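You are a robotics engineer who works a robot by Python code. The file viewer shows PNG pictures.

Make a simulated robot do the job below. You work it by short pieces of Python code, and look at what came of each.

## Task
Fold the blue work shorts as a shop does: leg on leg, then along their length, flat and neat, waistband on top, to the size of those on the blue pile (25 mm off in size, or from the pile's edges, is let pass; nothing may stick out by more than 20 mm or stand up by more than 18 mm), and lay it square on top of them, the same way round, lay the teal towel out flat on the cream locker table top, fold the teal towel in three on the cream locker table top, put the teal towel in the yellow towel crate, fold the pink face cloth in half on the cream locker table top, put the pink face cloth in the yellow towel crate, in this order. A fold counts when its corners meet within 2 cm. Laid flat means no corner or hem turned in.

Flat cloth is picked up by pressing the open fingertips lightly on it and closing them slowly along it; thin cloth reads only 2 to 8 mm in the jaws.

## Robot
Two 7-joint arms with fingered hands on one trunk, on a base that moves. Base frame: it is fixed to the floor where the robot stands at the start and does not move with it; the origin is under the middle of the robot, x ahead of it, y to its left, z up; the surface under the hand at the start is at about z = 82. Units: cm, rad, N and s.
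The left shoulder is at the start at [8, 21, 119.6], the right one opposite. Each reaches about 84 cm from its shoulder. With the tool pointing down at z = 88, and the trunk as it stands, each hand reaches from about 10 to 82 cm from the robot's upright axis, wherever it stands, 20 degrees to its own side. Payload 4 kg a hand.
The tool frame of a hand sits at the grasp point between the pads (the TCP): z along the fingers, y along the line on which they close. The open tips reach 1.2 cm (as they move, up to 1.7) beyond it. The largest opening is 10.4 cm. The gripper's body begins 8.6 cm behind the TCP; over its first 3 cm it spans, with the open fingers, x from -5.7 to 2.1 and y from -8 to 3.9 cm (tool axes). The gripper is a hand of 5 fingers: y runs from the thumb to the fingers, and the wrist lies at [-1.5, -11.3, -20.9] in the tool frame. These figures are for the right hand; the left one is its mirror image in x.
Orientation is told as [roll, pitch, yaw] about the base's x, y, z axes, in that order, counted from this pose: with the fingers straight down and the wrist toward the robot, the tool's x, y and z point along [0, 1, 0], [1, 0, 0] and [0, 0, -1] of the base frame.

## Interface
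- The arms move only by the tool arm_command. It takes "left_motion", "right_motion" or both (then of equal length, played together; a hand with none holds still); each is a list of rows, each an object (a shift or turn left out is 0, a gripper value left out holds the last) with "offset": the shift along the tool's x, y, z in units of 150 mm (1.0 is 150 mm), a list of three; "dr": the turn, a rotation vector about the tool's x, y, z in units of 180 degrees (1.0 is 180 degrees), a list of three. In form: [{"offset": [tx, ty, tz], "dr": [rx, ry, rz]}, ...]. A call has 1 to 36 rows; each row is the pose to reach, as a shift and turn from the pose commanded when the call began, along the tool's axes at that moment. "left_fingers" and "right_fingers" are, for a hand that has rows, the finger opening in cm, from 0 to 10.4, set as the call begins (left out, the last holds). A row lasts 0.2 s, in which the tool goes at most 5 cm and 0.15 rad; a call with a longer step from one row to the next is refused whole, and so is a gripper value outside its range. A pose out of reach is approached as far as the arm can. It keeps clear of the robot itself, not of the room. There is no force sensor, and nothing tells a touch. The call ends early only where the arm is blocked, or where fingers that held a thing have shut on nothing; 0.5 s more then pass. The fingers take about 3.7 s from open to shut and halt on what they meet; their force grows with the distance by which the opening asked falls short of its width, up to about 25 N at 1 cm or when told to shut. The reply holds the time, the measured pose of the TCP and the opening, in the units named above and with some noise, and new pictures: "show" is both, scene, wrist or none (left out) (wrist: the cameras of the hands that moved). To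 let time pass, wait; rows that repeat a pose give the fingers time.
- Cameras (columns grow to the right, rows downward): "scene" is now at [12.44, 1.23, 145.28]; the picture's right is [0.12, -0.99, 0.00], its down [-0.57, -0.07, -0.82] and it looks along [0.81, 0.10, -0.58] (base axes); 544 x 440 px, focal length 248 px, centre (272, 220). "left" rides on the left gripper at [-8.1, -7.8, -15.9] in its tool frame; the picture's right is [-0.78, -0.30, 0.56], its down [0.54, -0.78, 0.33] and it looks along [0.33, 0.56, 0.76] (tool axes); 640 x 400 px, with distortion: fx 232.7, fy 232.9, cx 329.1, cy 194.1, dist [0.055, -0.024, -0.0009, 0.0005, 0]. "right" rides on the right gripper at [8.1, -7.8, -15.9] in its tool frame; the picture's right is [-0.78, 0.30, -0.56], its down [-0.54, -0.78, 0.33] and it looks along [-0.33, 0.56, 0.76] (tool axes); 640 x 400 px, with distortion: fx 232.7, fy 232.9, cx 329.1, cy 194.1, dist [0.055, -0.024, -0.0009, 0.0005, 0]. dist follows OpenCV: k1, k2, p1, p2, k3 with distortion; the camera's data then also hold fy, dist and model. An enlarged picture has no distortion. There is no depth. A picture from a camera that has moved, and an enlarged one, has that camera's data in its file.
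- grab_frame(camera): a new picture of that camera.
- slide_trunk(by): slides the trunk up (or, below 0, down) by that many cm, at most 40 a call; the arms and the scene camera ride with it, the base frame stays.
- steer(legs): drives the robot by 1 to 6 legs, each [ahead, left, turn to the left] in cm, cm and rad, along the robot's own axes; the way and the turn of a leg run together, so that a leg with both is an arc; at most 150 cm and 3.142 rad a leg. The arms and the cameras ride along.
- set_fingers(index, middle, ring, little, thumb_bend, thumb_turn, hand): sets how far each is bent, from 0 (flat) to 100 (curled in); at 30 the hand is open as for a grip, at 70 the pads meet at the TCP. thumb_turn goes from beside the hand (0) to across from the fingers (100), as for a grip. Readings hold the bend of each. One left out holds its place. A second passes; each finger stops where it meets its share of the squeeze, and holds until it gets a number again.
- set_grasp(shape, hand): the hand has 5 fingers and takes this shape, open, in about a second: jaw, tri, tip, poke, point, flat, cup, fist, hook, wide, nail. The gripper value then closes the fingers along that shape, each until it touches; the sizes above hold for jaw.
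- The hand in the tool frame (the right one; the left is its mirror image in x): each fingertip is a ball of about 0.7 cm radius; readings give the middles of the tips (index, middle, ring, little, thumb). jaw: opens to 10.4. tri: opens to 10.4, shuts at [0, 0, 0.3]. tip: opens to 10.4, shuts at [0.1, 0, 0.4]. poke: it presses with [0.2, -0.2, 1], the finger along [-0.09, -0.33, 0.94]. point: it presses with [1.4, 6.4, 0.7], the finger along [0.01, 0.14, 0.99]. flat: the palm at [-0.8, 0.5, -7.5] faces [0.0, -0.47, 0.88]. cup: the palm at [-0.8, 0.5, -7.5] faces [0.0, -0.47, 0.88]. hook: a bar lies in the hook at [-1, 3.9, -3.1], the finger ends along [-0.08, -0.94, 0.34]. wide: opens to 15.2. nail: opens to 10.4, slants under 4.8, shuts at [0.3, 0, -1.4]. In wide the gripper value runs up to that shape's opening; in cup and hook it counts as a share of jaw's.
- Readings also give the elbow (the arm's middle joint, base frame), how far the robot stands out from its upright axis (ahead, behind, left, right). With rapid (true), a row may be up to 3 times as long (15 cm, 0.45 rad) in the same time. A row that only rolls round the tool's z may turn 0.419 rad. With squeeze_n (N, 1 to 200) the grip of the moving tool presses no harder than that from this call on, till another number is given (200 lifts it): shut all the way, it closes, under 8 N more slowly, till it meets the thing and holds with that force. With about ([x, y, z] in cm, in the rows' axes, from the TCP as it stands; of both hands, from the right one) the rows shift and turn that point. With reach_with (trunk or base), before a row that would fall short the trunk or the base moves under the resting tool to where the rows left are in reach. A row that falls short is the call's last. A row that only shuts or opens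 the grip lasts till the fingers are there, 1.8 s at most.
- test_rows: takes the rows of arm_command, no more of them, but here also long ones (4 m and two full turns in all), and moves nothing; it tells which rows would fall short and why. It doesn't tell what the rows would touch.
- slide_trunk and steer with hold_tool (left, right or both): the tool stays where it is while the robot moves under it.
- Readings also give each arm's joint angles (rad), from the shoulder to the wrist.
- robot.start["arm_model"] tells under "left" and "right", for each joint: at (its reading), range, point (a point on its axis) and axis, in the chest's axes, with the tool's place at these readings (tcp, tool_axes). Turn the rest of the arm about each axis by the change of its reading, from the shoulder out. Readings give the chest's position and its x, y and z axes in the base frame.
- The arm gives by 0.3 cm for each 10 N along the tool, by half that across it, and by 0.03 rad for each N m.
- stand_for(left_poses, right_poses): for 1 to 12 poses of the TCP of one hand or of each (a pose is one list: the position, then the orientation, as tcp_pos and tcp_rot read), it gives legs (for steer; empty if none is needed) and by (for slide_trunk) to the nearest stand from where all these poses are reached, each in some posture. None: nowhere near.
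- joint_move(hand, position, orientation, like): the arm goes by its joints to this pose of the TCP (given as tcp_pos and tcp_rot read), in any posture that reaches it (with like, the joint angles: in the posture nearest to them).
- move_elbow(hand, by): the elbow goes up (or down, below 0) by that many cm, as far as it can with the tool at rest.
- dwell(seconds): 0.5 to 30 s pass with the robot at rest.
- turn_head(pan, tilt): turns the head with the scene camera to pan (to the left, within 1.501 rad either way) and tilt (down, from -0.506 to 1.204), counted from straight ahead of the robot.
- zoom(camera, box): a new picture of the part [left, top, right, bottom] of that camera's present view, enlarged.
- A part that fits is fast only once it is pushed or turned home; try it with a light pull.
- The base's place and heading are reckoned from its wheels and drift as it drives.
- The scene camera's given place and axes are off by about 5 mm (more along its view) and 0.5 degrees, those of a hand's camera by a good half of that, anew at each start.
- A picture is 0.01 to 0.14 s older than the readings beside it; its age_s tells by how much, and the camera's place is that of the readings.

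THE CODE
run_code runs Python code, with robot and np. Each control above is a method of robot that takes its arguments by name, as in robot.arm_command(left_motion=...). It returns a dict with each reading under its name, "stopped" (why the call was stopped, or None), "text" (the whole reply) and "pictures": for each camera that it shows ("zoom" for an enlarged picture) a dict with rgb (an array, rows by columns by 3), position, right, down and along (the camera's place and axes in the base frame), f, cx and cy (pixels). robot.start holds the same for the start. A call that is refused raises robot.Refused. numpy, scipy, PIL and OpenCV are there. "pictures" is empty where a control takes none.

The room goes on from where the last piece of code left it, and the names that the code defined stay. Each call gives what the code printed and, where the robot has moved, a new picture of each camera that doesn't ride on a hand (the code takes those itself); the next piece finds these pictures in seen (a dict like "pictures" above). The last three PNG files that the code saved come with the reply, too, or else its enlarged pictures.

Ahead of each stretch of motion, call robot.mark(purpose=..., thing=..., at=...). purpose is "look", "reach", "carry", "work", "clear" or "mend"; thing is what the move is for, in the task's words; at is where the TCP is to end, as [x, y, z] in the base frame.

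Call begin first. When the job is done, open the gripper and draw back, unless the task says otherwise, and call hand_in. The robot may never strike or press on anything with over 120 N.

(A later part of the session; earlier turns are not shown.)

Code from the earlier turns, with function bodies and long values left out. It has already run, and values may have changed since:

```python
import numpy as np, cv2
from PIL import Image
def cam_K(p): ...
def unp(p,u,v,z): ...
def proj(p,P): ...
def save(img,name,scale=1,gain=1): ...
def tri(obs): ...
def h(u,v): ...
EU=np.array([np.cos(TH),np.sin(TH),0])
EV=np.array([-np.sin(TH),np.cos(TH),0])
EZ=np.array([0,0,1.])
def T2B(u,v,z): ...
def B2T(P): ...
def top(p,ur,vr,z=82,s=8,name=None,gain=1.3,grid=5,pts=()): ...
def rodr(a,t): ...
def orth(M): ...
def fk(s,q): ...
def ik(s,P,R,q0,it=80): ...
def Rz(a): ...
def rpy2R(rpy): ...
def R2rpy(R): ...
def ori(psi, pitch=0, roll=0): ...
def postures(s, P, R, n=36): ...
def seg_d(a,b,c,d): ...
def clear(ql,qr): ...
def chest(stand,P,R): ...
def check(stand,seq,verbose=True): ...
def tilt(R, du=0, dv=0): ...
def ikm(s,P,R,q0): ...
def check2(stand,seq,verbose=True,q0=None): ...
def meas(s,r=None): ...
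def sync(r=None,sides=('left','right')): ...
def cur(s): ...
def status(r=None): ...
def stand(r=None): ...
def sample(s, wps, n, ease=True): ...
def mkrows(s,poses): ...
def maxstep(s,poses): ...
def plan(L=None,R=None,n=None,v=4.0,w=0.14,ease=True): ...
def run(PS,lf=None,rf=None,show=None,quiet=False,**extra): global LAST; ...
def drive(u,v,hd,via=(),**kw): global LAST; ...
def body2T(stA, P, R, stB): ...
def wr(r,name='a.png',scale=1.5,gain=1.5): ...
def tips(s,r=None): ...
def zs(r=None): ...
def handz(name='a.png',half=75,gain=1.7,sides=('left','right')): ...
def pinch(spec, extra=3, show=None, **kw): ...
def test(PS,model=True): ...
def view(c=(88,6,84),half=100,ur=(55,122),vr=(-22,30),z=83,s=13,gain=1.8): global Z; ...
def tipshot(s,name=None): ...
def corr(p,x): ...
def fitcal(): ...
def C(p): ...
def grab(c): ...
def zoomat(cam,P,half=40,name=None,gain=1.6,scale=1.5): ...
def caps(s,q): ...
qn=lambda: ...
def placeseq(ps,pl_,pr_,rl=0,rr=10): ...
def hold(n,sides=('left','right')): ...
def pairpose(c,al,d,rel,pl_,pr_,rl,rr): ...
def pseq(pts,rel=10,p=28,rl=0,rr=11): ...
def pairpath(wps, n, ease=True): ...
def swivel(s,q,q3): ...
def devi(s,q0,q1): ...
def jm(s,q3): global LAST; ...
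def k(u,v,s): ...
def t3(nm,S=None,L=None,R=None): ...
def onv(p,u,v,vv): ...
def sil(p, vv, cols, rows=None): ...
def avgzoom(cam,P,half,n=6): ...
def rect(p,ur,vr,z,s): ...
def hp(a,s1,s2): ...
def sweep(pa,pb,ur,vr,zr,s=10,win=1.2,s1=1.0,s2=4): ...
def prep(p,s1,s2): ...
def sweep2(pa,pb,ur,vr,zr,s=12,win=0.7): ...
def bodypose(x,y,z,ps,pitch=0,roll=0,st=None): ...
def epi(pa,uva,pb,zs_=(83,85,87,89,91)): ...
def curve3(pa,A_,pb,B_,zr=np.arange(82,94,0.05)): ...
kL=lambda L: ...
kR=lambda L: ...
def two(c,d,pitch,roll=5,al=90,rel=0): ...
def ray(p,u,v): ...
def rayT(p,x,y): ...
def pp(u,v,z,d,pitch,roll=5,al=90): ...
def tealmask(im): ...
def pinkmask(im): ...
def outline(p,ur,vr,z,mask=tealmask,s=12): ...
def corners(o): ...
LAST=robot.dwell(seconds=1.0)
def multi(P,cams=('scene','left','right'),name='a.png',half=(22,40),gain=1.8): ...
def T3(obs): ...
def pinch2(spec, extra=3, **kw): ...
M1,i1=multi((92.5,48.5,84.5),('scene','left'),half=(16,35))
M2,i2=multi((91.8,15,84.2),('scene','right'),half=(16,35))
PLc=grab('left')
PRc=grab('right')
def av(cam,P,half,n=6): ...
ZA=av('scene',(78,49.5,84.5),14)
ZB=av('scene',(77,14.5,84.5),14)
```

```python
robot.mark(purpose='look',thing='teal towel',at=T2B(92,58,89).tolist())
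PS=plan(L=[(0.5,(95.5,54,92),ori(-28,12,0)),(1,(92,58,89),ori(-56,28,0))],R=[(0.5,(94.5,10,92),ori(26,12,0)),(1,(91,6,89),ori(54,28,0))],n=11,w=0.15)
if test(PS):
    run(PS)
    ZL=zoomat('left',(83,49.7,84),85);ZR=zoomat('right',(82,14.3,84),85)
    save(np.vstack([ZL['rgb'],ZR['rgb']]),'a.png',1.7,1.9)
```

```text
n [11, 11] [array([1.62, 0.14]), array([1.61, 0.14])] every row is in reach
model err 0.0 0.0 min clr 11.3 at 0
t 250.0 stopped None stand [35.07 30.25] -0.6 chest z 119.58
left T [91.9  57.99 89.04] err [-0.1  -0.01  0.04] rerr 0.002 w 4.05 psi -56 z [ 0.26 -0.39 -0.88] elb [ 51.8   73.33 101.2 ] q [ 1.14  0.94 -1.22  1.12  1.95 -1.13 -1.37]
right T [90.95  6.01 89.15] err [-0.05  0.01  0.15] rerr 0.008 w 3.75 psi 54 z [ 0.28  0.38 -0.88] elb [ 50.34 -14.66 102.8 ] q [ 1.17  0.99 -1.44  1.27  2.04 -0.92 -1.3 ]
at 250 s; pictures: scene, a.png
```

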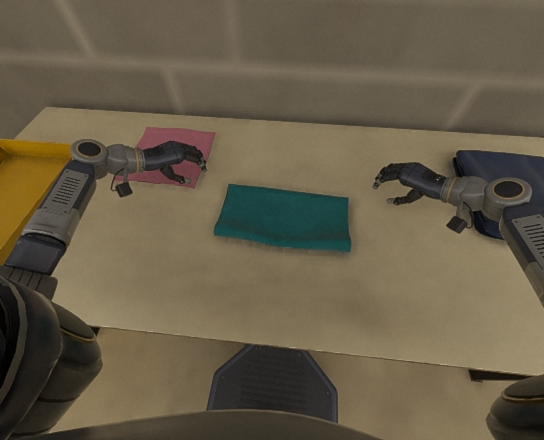

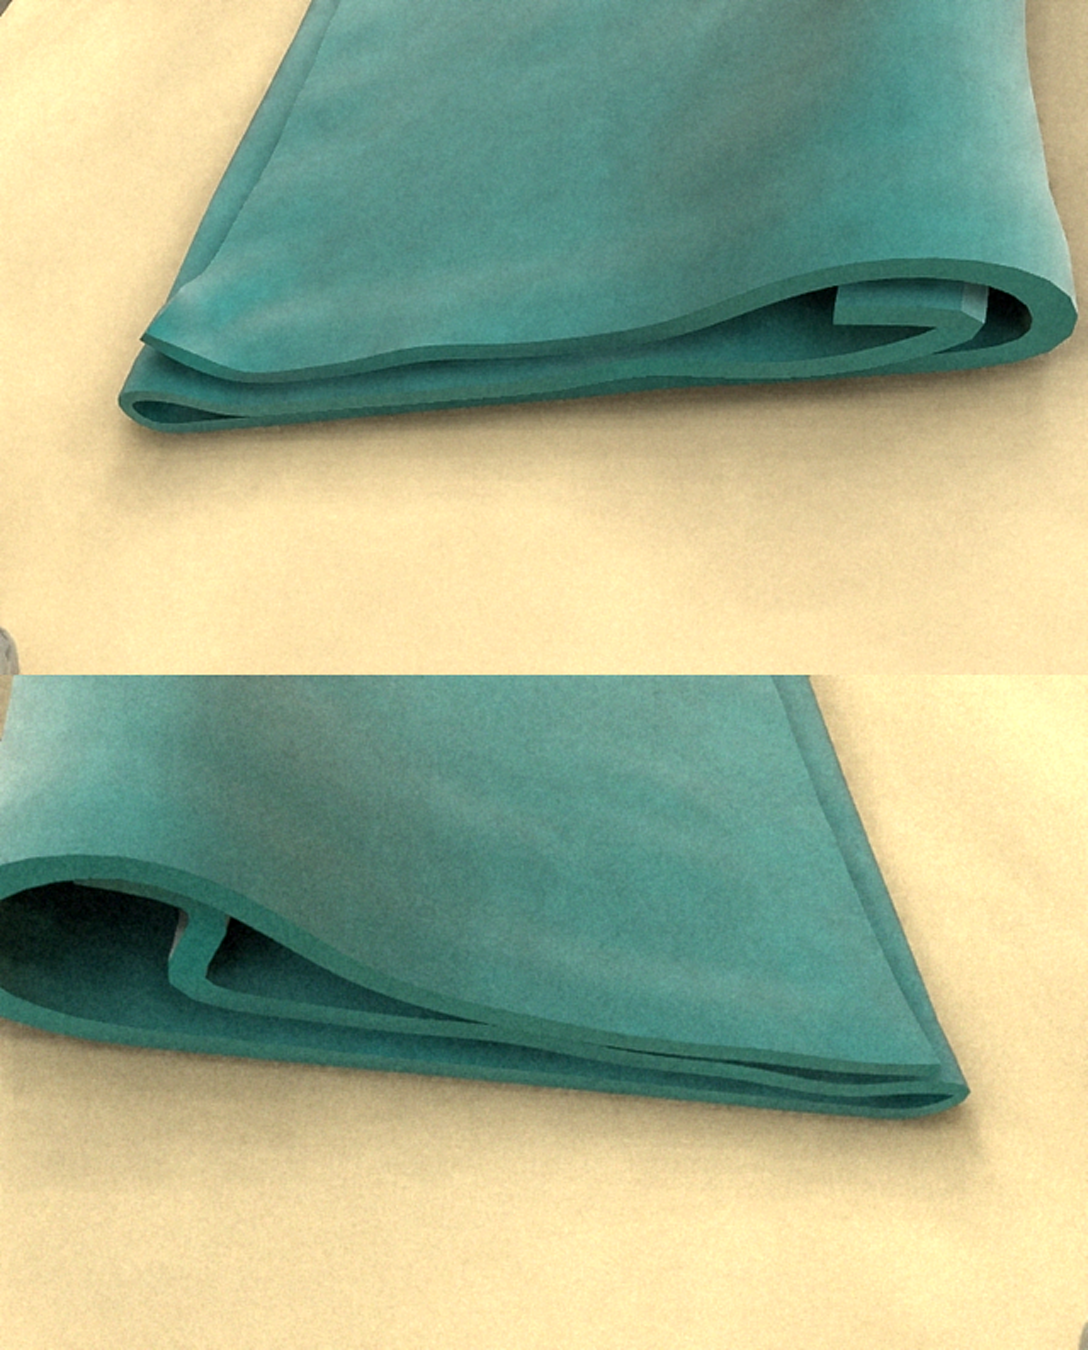

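```python
def side(p,v_of_u,ur,zr,s=50,gain=1.9):
    us=np.arange(ur[0],ur[1],1/s);zz=np.arange(zr[1],zr[0],-1/s);U,Zz=np.meshgrid(us,zz);V=v_of_u(U)
    P=U.reshape(-1,1)*EU+V.reshape(-1,1)*EV+Zz.reshape(-1,1)*EZ
    uv=proj(p,P).astype(np.float32).reshape(U.shape+(2,))
    im=np.clip(cv2.remap(p['rgb'],uv[...,0],uv[...,1],cv2.INTER_CUBIC).astype(float)*gain,0,255).astype(np.uint8);ov=im.copy()
    for u in range(int(np.ceil(ur[0])),int(ur[1])+1):
        x=int((u-ur[0])*s);cv2.line(ov,(x,0),(x,im.shape[0]),(255,255,255),1)
    for z in range(int(np.ceil(zr[0])),int(zr[1])+1):
        y=int((zr[1]-z)*s);cv2.line(ov,(0,y),(im.shape[1],y),(255,255,255),1)
    im=cv2.addWeighted(ov,.25,im,.75,0)
    for u in range(int(np.ceil(ur[0])),int(ur[1])+1): cv2.putText(im,str(u),(int((u-ur[0])*s)-8,12),0,.42,(255,0,0),1)
    for z in range(int(np.ceil(zr[0])),int(zr[1])+1): cv2.putText(im,str(z),(0,int((zr[1]-z)*s)+4),0,.42,(255,0,0),1)
    return im
ZL=zoomat('left',(82,49.7,84),100);ZR=zoomat('right',(80,14.3,84),100)
a=side(ZL,lambda U:49.75+0*U,(73,96),(81,87.5));b=side(ZR,lambda U:14.7-(U-75)*0.04,(73,96),(81,87.5))
Image.fromarray(np.vstack([a,b])).save('a.png')
ZL2=zoomat('left',(77.5,49.7,84),45);ZR2=zoomat('right',(77,14.5,84),45)
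save(np.vstack([ZL2['rgb'],ZR2['rgb']]),'b.png',1.4,2.3)
```

```text
at 250 s; pictures: a.png, b.png
```

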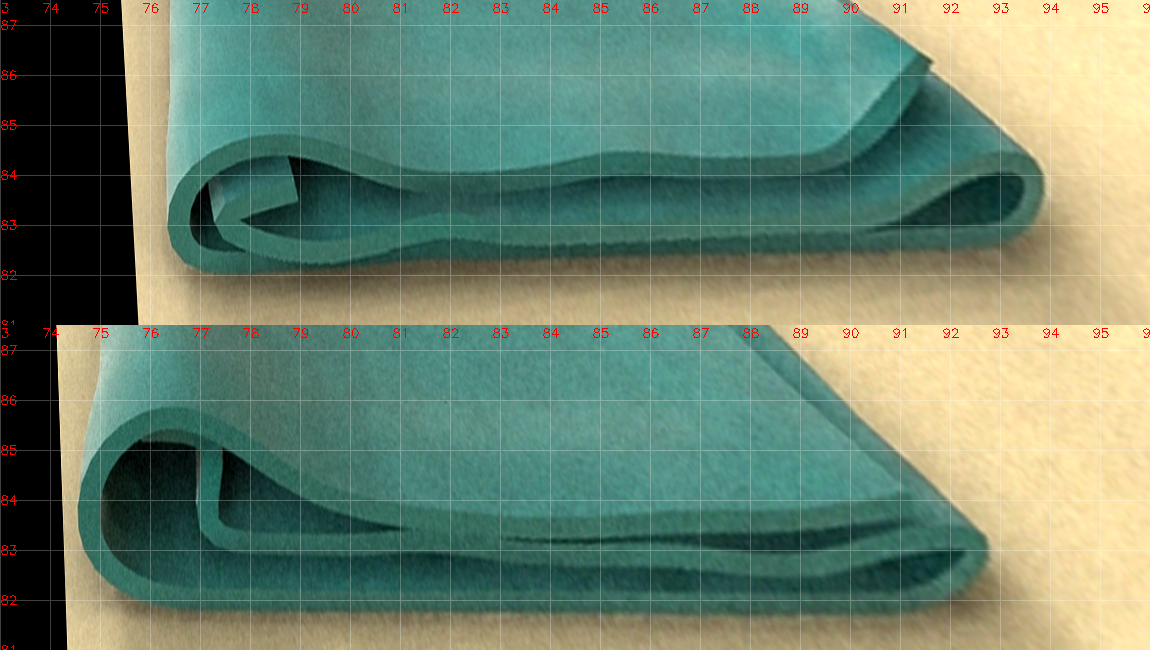

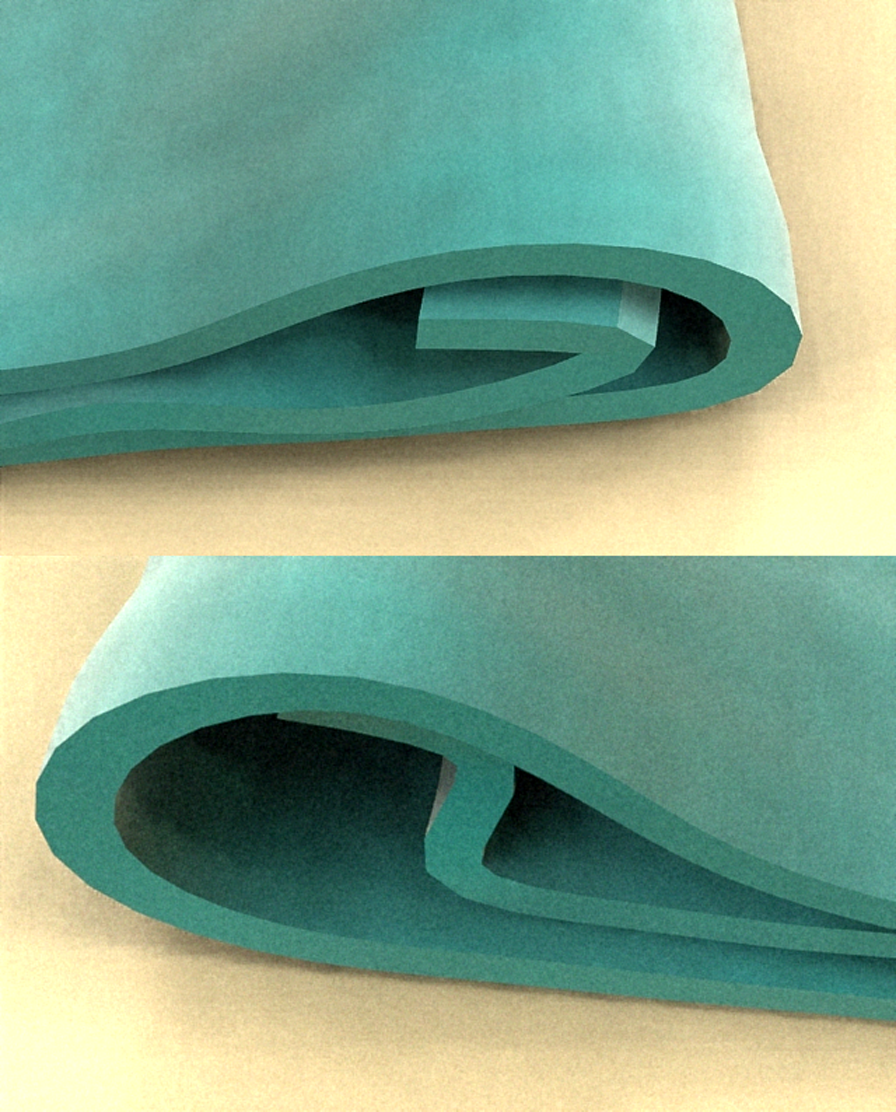

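```python
robot.mark(purpose='mend',thing='teal towel',at=T2B(91.7,47.0,84.9).tolist())
PS=plan(L=[(0.4,(92.2,52.5,90.5),ori(-28,16,0)),(0.8,(91.7,47.0,87.8),ori(-2,7,0)),(1,(91.7,47.0,84.85),ori(-2,7,0))],
        R=[(0.4,(91.0,11.5,90.5),ori(26,16,0)),(0.8,(90.4,16.7,87.5),ori(-1,5,0)),(1,(90.4,16.7,84.45),ori(-1,5,0))],n=14,w=0.15)
if test(PS):
    run(PS,lf=3.5,rf=3.5);zs();handz(half=60)
```

```text
n [14, 14] [array([1.87, 0.12]), array([1.81, 0.12])] every row is in reach
model err 0.0 0.0 min clr 8.5 at 11
t 253.3 stopped None stand [35.07 30.25] -0.6 chest z 119.57
left T [91.63 47.06 84.91] err [-0.07  0.06  0.06] rerr 0.005 w 3.63 psi -2 z [ 0.12 -0.   -0.99] elb [ 56.52  69.91 100.2 ] q [ 0.89  0.87 -1.51  1.66  0.35 -1.09  0.8 ]
right T [90.34 16.77 84.56] err [-0.06  0.07  0.11] rerr 0.005 w 3.45 psi -1 z [ 0.09  0.   -1.  ] elb [ 59.49  -9.07 102.5 ] q [ 0.73  0.96 -1.59  1.64  0.35 -1.17  1.04]
left cmd 84.85 dz 0.06 tip z [84.8  84.8  85.27 86.42 84.35] w 3.63 [56.0, 57.0, 56.0, 57.0, 55.0, 100.0]
right cmd 84.45 dz 0.11 tip z [84.39 84.41 84.74 85.97 84.05] w 3.45 [57.0, 56.0, 57.0, 56.0, 57.0, 100.0]
at 253 s; pictures: scene, a.png
```

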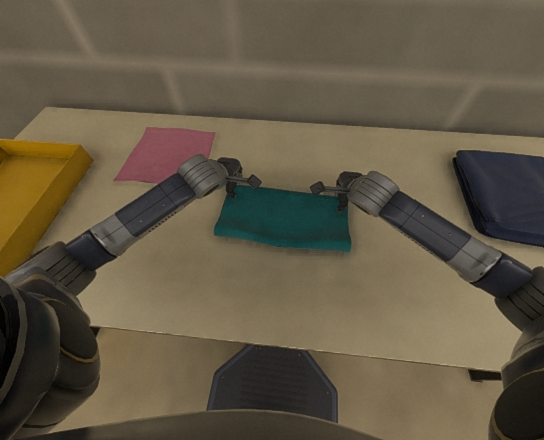

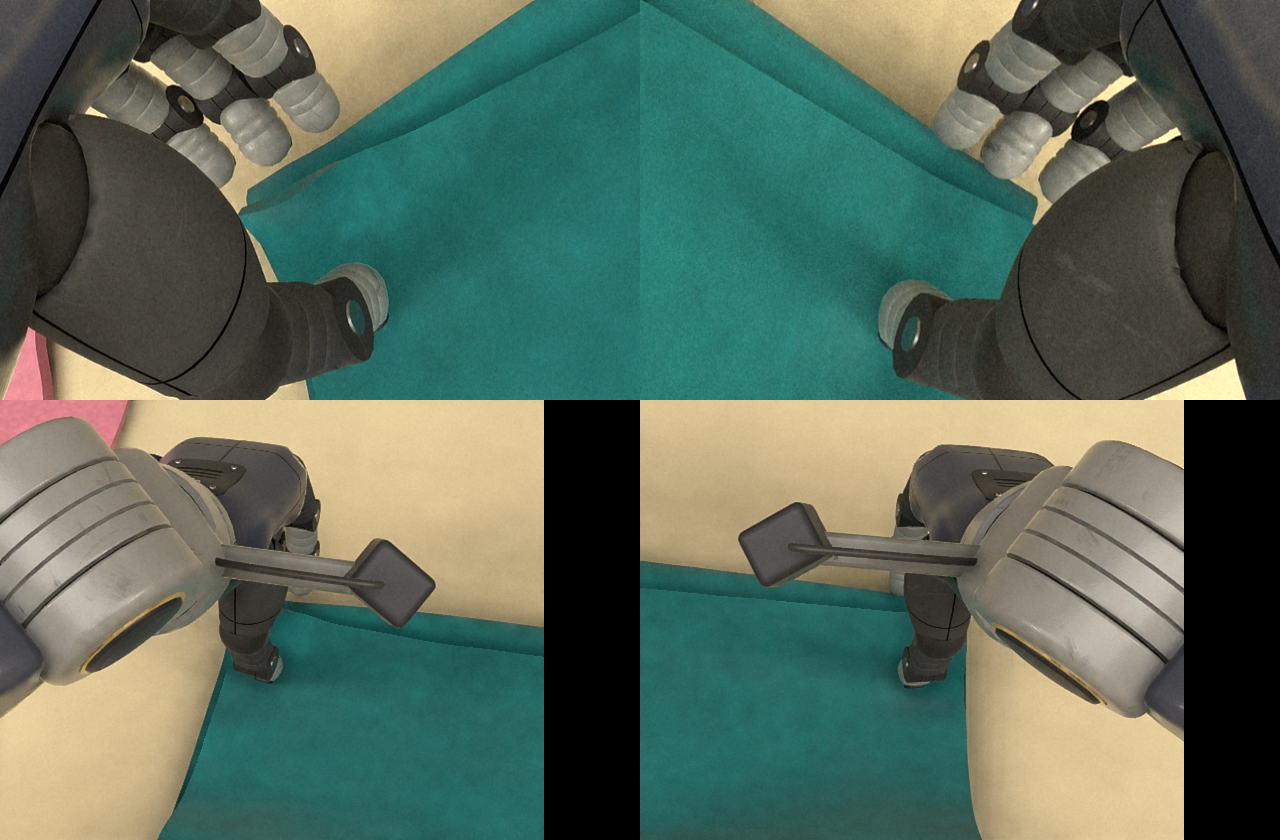

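```python
pinch2({'left':(-1.7,84.5,-2,7,7),'right':(-1.7,84.2,-1,5,5)});zs()
handz('b.png',half=60)
PL,_=cur('left');PR,_=cur('right');print(PL,PR)
PS=plan(L=[(1,PL+[-1.0,0,4.0],ori(-2,8,0))],R=[(1,PR+[-1.0,0,4.2],ori(-1,8,0))],n=4)
run(PS);handz(half=90)
```

```text
left cmd 84.5 dz 0.1 tip z [84.25 84.14 84.47 85.85 84.09] w 0.0 [69.0, 70.0, 72.0, 72.0, 70.0, 100.0]
right cmd 84.2 dz 0.18 tip z [83.94 83.82 84.35 85.54 83.86] w 0.0 [67.0, 69.0, 72.0, 72.0, 70.0, 100.0]
[90.   47.06 84.5 ] [88.7  16.73 84.2 ]
t 256.9 stopped None stand [35.07 30.25] -0.6 chest z 119.54
left T [88.95 47.1  88.58] err [-0.05  0.04  0.08] rerr 0.004 w 0.0 psi -2 z [ 0.14 -0.01 -0.99] elb [ 55.24  70.83 100.3 ] q [ 0.95  0.88 -1.5   1.83  0.36 -1.21  0.8 ]
right T [87.62 16.75 88.53] err [-0.08  0.02  0.13] rerr 0.005 w 0.0 psi -1 z [ 0.14  0.   -0.99] elb [ 58.47 -10.39 102.9 ] q [ 0.8   0.98 -1.6   1.84  0.31 -1.28  1.08]
at 257 s; pictures: scene, b.png, a.png
```

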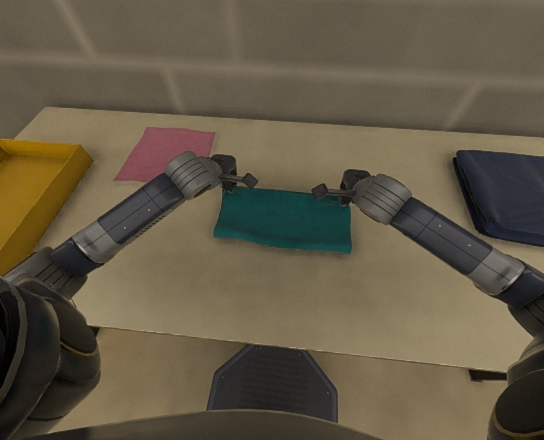

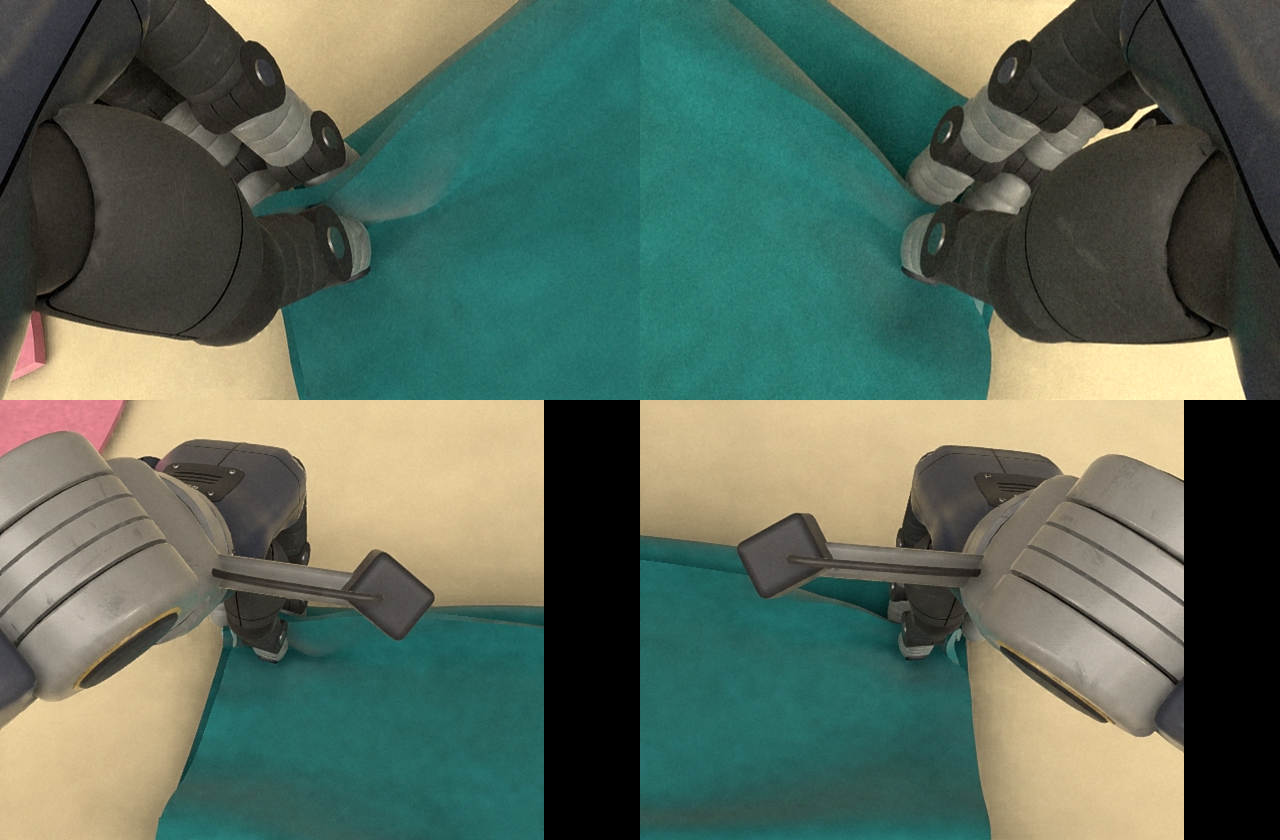

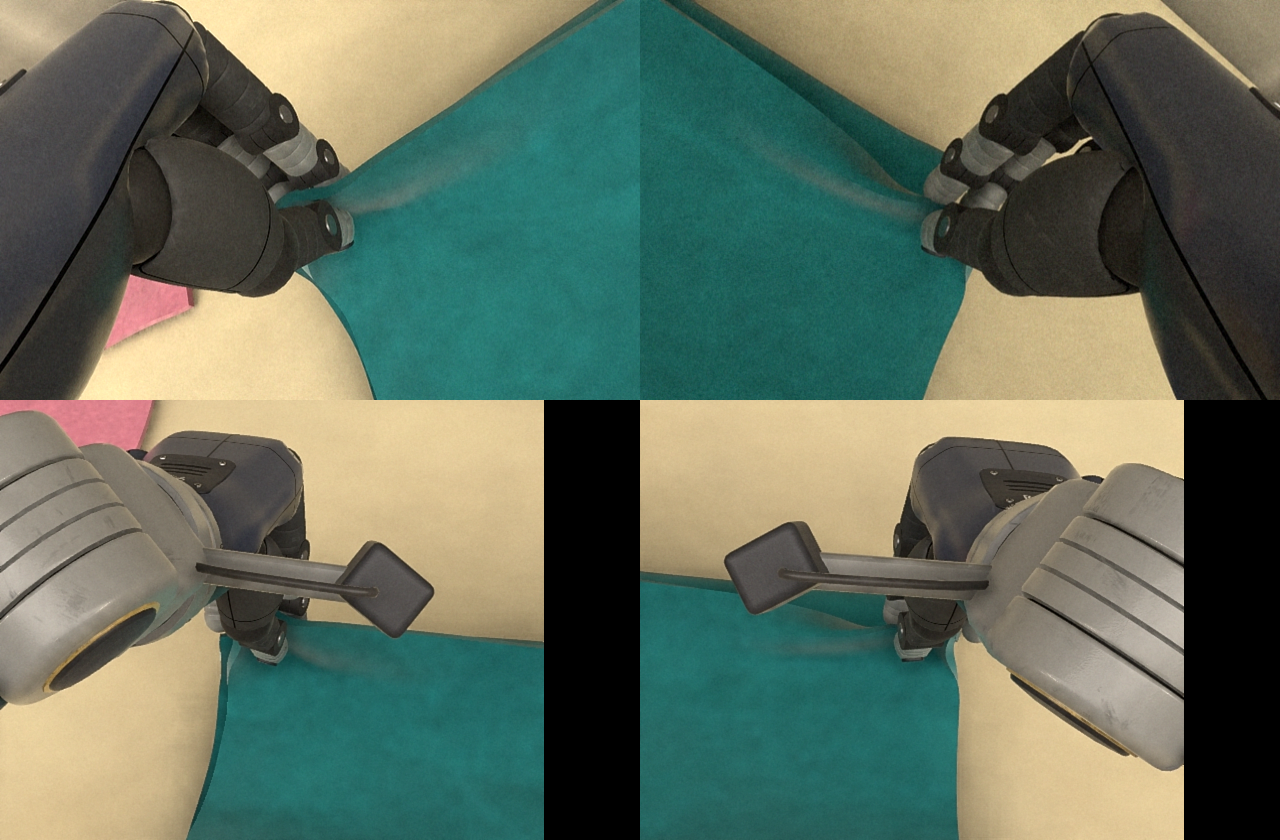

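```python
robot.mark(purpose='mend',thing='teal towel',at=T2B(60.8,47.9,85.6).tolist())
PS=plan(L=[(1,(85.2,47.2,95.0),ori(-2,16,0))],R=[(1,(83.7,16.9,95.0),ori(-2,16,0))],n=4)
run(PS,quiet=True)
r=drive(17.8,30.8,-0.6)
PL,_=cur('left');PR,_=cur('right')
PS=plan(L=[(0.5,(62.8,47.9,90.8),ori(-2,30,0)),(1,(60.4,48.0,85.8),ori(-2,38,0))],R=[(0.5,(61.1,17.7,90.8),ori(-2,30,0)),(1,(58.7,17.8,85.8),ori(-2,38,0))],n=8)
if test(PS):
    run(PS)
view(c=(76,33,83),half=85,ur=(50,102),vr=(8,58),z=83.2,s=16,gain=1.6)
handz(half=110)
```

```text
legs [[-17.27   0.37   0.  ]]
t 260.7 stopped None stand [17.71 30.63] -0.7 chest z 119.67
left T [67.98 47.94 95.01] err [0. 0. 0.] rerr 0.0 w 0.0 psi -2 z [ 0.28 -0.01 -0.96] elb [ 35.3   72.86 100.3 ] q [ 1.09  0.87 -1.53  2.11  0.27 -1.29  0.84]
right T [66.48 17.62 95.11] err [0. 0. 0.] rerr 0.0 w 0.0 psi -2 z [ 0.28 -0.01 -0.96] elb [ 40.42 -10.66 103.4 ] q [ 0.85  1.   -1.6   2.11  0.19 -1.46  1.16]
n [8, 8] [array([2.02, 0.08]), array([2.08, 0.08])] every row is in reach
model err 0.8 0.0 min clr 8.2 at 5
t 264.4 stopped None stand [17.72 30.62] -0.7 chest z 119.71
left T [60.37 47.99 85.78] err [-0.03 -0.01 -0.02] rerr 0.004 w 0.0 psi -2 z [ 0.61 -0.02 -0.79] elb [ 8.55 47.84 95.6 ] q [ 0.25 -0.58 -0.19  2.06  0.41 -0.22 -0.53]
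right T [58.69 17.83 85.83] err [-0.01  0.03  0.03] rerr 0.004 w 0.0 psi -2 z [ 0.62 -0.02 -0.79] elb [ 32.92 -12.27 100.6 ] q [ 1.19  0.83 -2.56  2.05 -0.91 -1.39  1.77]
at 268 s; pictures: scene, b.png, c.png, a.png
```

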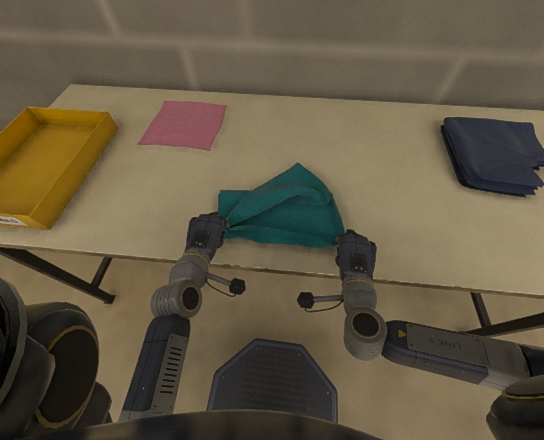

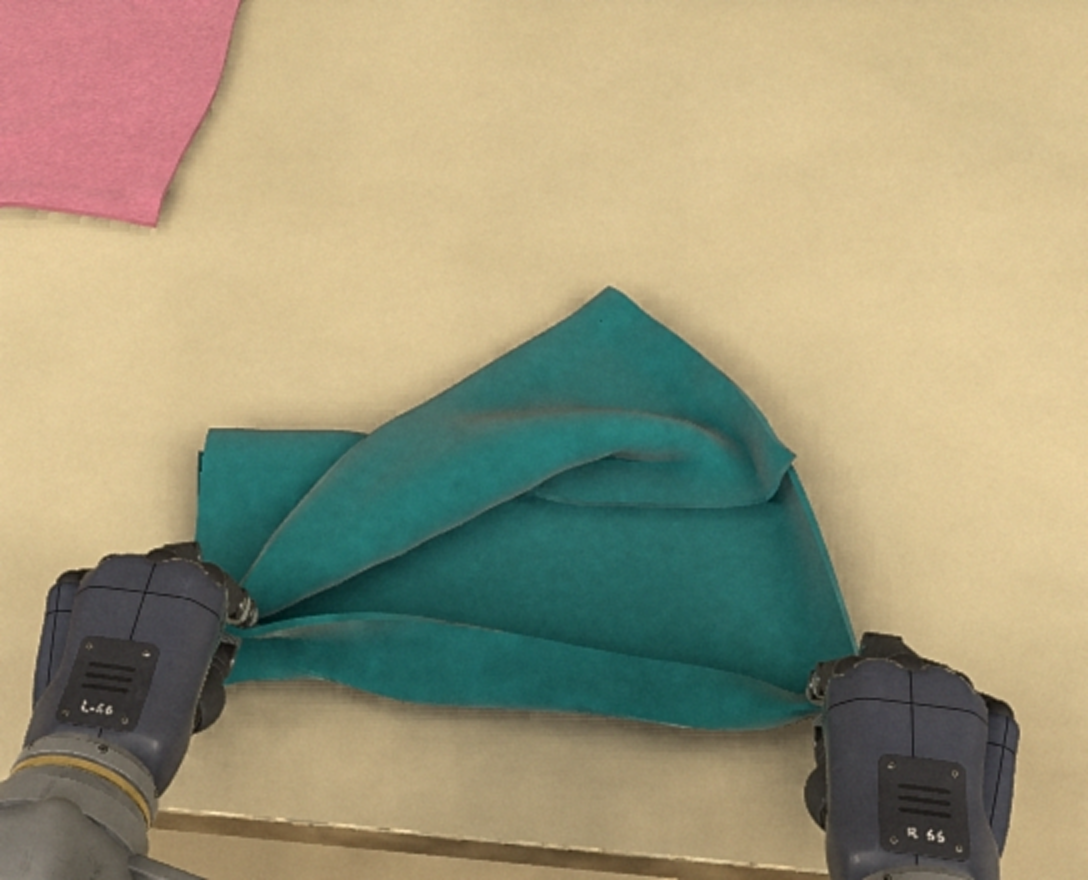

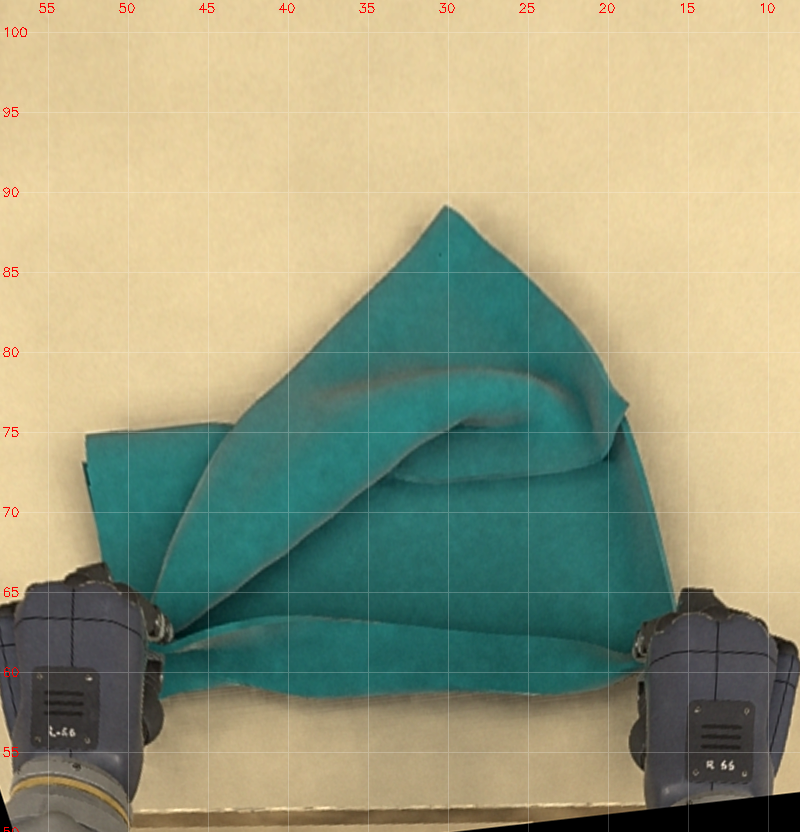

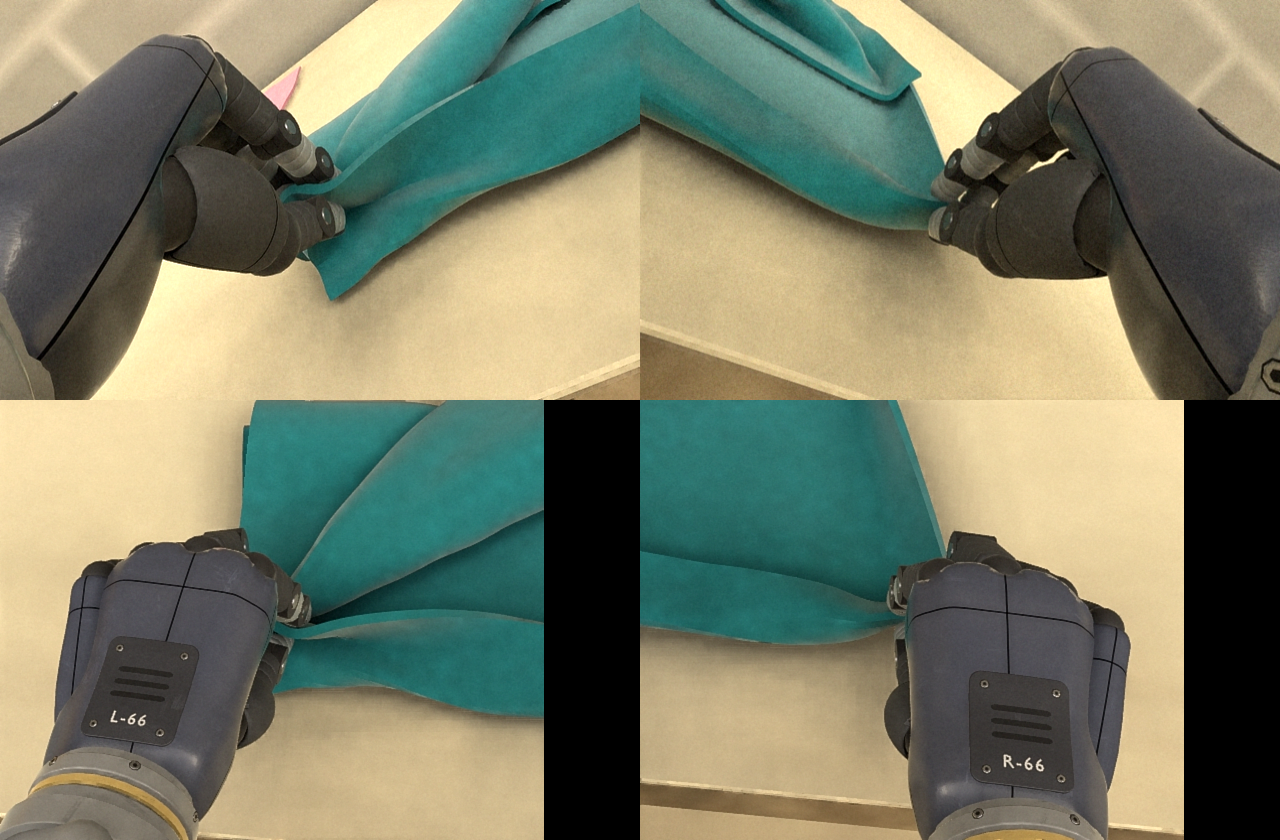

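```python
zl=av('left',B2T(meas('left')[0]),42,3);zs_=av('scene',(62,47,85),20,3)
save(zl['rgb'],'a.png',1.9,2.2);save(zs_['rgb'],'b.png',1.8,2.2)
print(tips('left'),LAST['left_bend']);print(tips('right'),LAST['right_bend'])
```

```text
[[60.91 47.31 85.69]
 [60.94 49.38 85.57]
 [60.4  50.71 85.75]
 [59.98 52.29 86.9 ]
 [59.92 48.02 84.92]] [68.0, 70.0, 72.0, 72.0, 70.0, 100.0]
[[59.65 18.4  85.91]
 [59.71 16.83 85.83]
 [58.61 15.2  85.8 ]
 [57.99 13.57 86.87]
 [58.32 17.92 85.03]] [66.0, 67.0, 72.0, 72.0, 70.0, 100.0]
at 273 s; pictures: a.png, b.png
```

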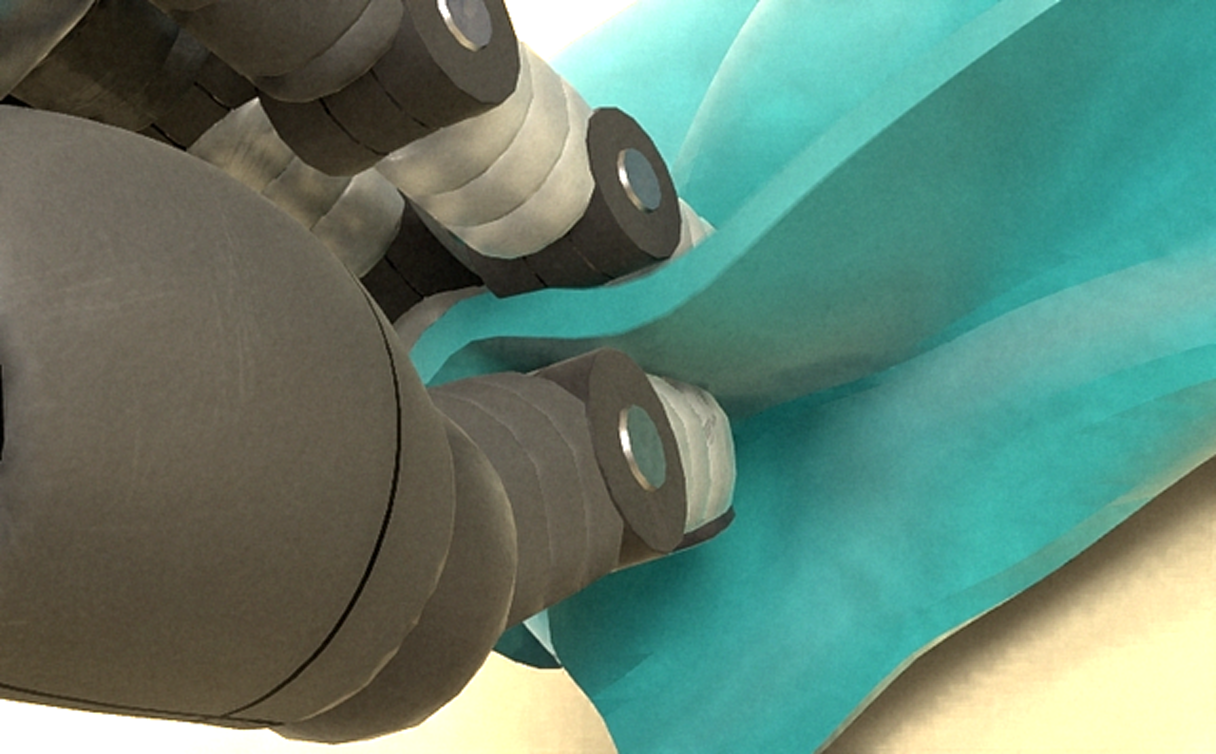

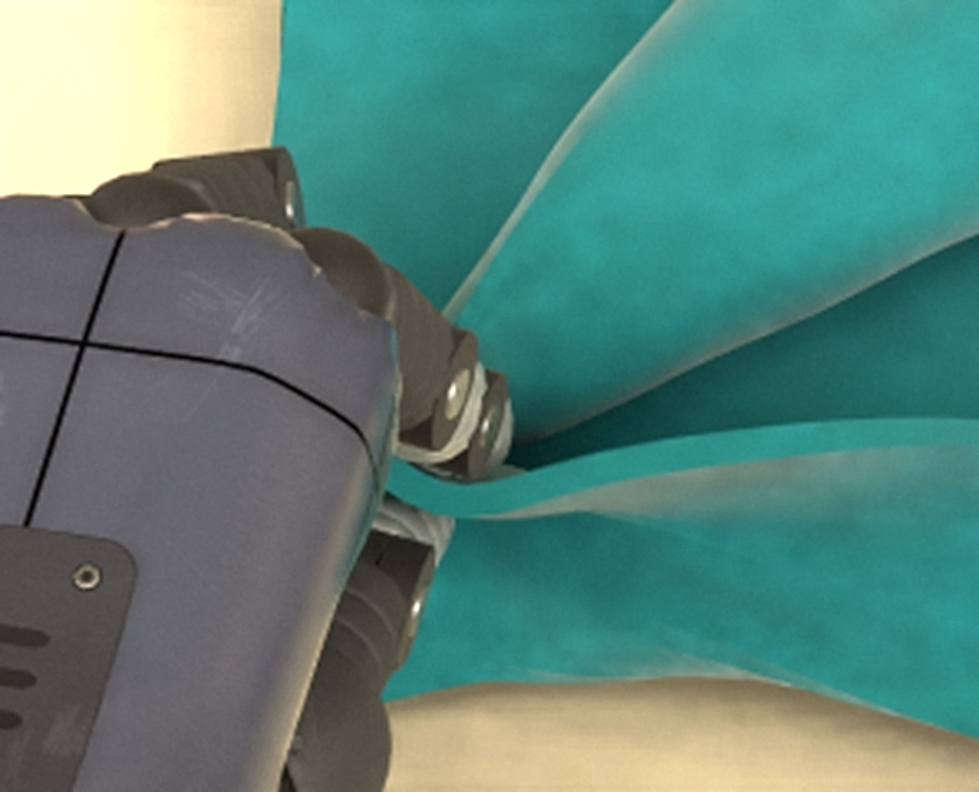

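```python
PS=plan(L=[(1,(61.0,47.8,99),ori(-2,24,0))],R=[(1,(60.5,18.0,99),ori(-2,24,0))],n=8)
test(PS)
o=check2(stand(),[(PS['left'][i],PS['right'][i]) for i in range(8)],True,qn())
q=np.array(LAST['left_joint angles'])
for q3 in (-0.5,-1.0,-1.5,-2.0,-2.4):
    qq=swivel('left',q,q3);print(qq,fk('left',qq)[2][3])
```

```text
n [8, 8] [array([2.22, 0.04]), array([2.24, 0.04])] every row is in reach
model err 0.0 0.0 min clr 7.8 at 7
0.0 0.0 clr 8.2 [ 0.31 -0.55 -0.22  2.09  0.38 -0.3  -0.52] [ 1.18  0.82 -2.5   2.07 -0.86 -1.38  1.71] elz 95 100
0.0 0.0 clr 8.2 [ 0.4  -0.54 -0.29  2.15  0.31 -0.41 -0.48] [ 1.17  0.83 -2.44  2.13 -0.78 -1.38  1.64] elz 95 101
0.0 0.0 clr 8.1 [ 0.5  -0.51 -0.38  2.22  0.22 -0.55 -0.42] [ 1.16  0.83 -2.35  2.19 -0.67 -1.39  1.53] elz 94 101
0.0 0.0 clr 8.0 [ 0.57 -0.45 -0.48  2.29  0.11 -0.73 -0.33] [ 1.14  0.82 -2.22  2.26 -0.54 -1.41  1.41] elz 93 100
0.0 0.0 clr 8.0 [ 0.63 -0.35 -0.58  2.35  0.01 -0.92 -0.22] [ 1.09  0.81 -2.06  2.31 -0.4  -1.46  1.28] elz 92 100
0.0 0.0 clr 7.9 [ 0.65 -0.21 -0.66  2.38 -0.04 -1.1  -0.11] [ 1.01  0.79 -1.9   2.34 -0.27 -1.53  1.17] elz 91 99
0.0 0.0 clr 7.8 [ 0.66 -0.09 -0.71  2.4  -0.05 -1.26 -0.02] [ 0.94  0.79 -1.75  2.35 -0.17 -1.59  1.1 ] elz 90 99
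0.0 0.0 clr 7.8 [ 0.65  0.   -0.73  2.41 -0.05 -1.35  0.04] [ 0.89  0.8  -1.66  2.36 -0.11 -1.63  1.07] elz 90 99
[ 1.02 -0.75 -0.5   2.06  1.03 -0.59 -1.51] [ -4.55   2.84 -20.67]
[ 217.4    17.06   -1.   -102.64  398.2   -94.95 -275.43] [32.09 36.65  7.72]
[-109.84   24.36   -1.39    3.69  207.89 -149.52 -338.7 ] [ 29.04  21.44 -21.09]
[ -91.57 -159.73   -2.     59.45 -519.2  -216.54  207.88] [20.17 12.54 26.09]
[ 329.06 -155.3    -2.4   380.3  -232.31  313.86 -277.45] [-13.45  40.85   7.79]
at 276 s; pictures: scene
```

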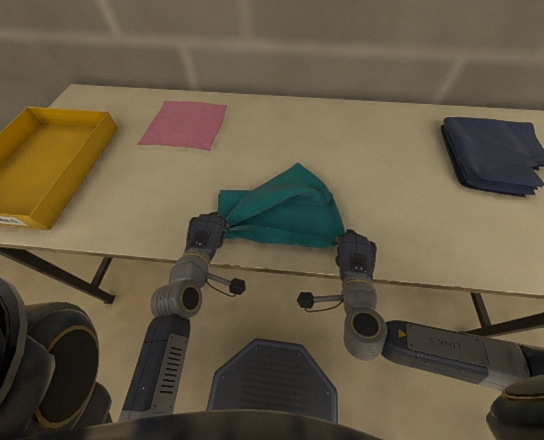

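```python
robot.mark(purpose='mend',thing='teal towel',at=T2B(61,47.8,99).tolist())
run(PS)
zl=av('left',B2T(meas('left')[0]),80,2);zs_=av('scene',(64,40,92),60,2)
save(zl['rgb'],'a.png',1.9,2.0);save(zs_['rgb'],'b.png',1.8,1.8)
print(tips('left'),LAST['left_bend'])
```

```text
t 277.7 stopped None stand [17.72 30.62] -0.7 chest z 119.68
left T [61.02 47.79 99.03] err [ 0.02 -0.01  0.03] rerr 0.007 w 0.0 psi -2 z [ 0.41 -0.02 -0.91] elb [23.46 51.56 89.7 ] q [ 0.57 -0.03 -0.66  2.43 -0.07 -1.34  0.04]
right T [60.52 17.97 99.  ] err [ 0.02 -0.03  0.  ] rerr 0.005 w 0.0 psi -2 z [ 0.41 -0.01 -0.91] elb [37.32 -9.11 99.5 ] q [ 0.91  0.82 -1.7   2.38 -0.11 -1.64  1.09]
[[ 61.53  47.11  98.81]
 [ 61.53  49.18  98.69]
 [ 61.04  50.51  99.  ]
 [ 60.89  52.08 100.22]
 [ 60.39  47.83  98.34]] [69.0, 70.0, 72.0, 72.0, 70.0, 100.0]
at 278 s; pictures: scene, a.png, b.png
```

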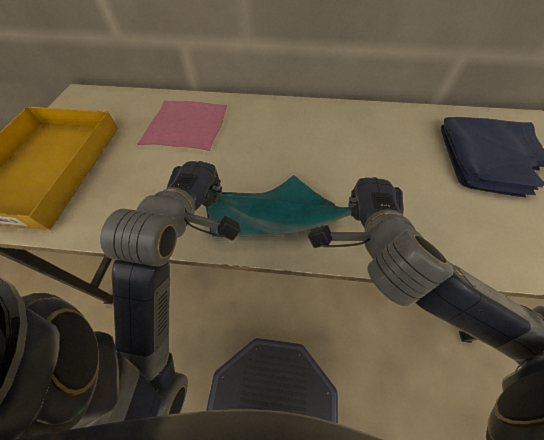

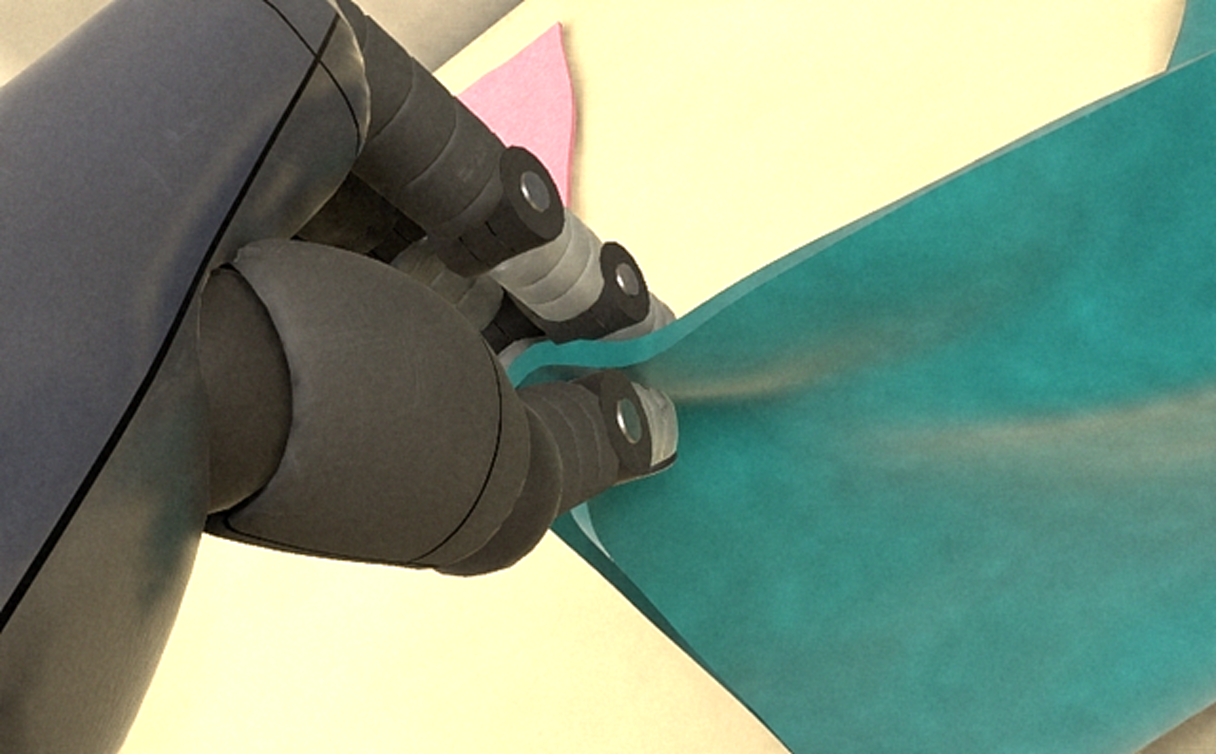

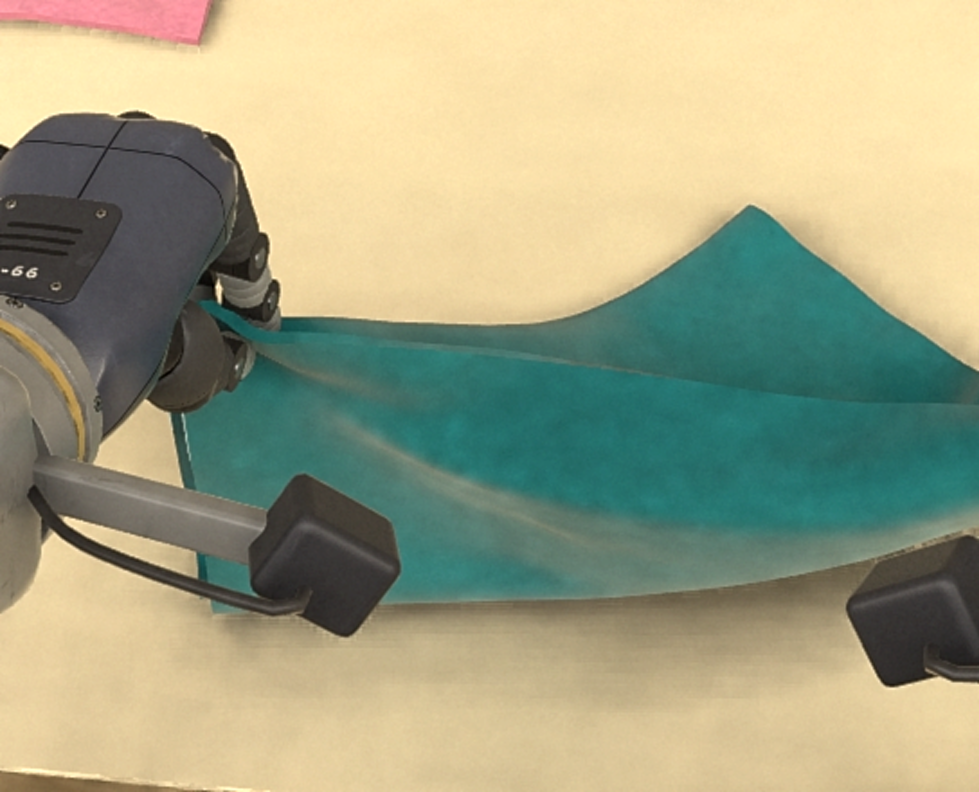

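```python
LAST=robot.set_fingers(middle=56,ring=58,hand='left');print(LAST['left_bend'],tips('left'))
zl=av('left',B2T(meas('left')[0]),110,2);zs_=av('scene',(64,38,90),75,2)
save(zl['rgb'],'a.png',1.9,2.0);save(zs_['rgb'],'b.png',1.8,1.8)
```

```text
[71.0, 55.0, 57.0, 72.0, 75.0, 100.0] [[ 61.13  46.94  98.74]
 [ 63.63  48.71  99.87]
 [ 63.31  50.48 100.04]
 [ 60.86  51.98 100.28]
 [ 61.74  48.48  99.86]]
at 280 s; pictures: scene, a.png, b.png
```

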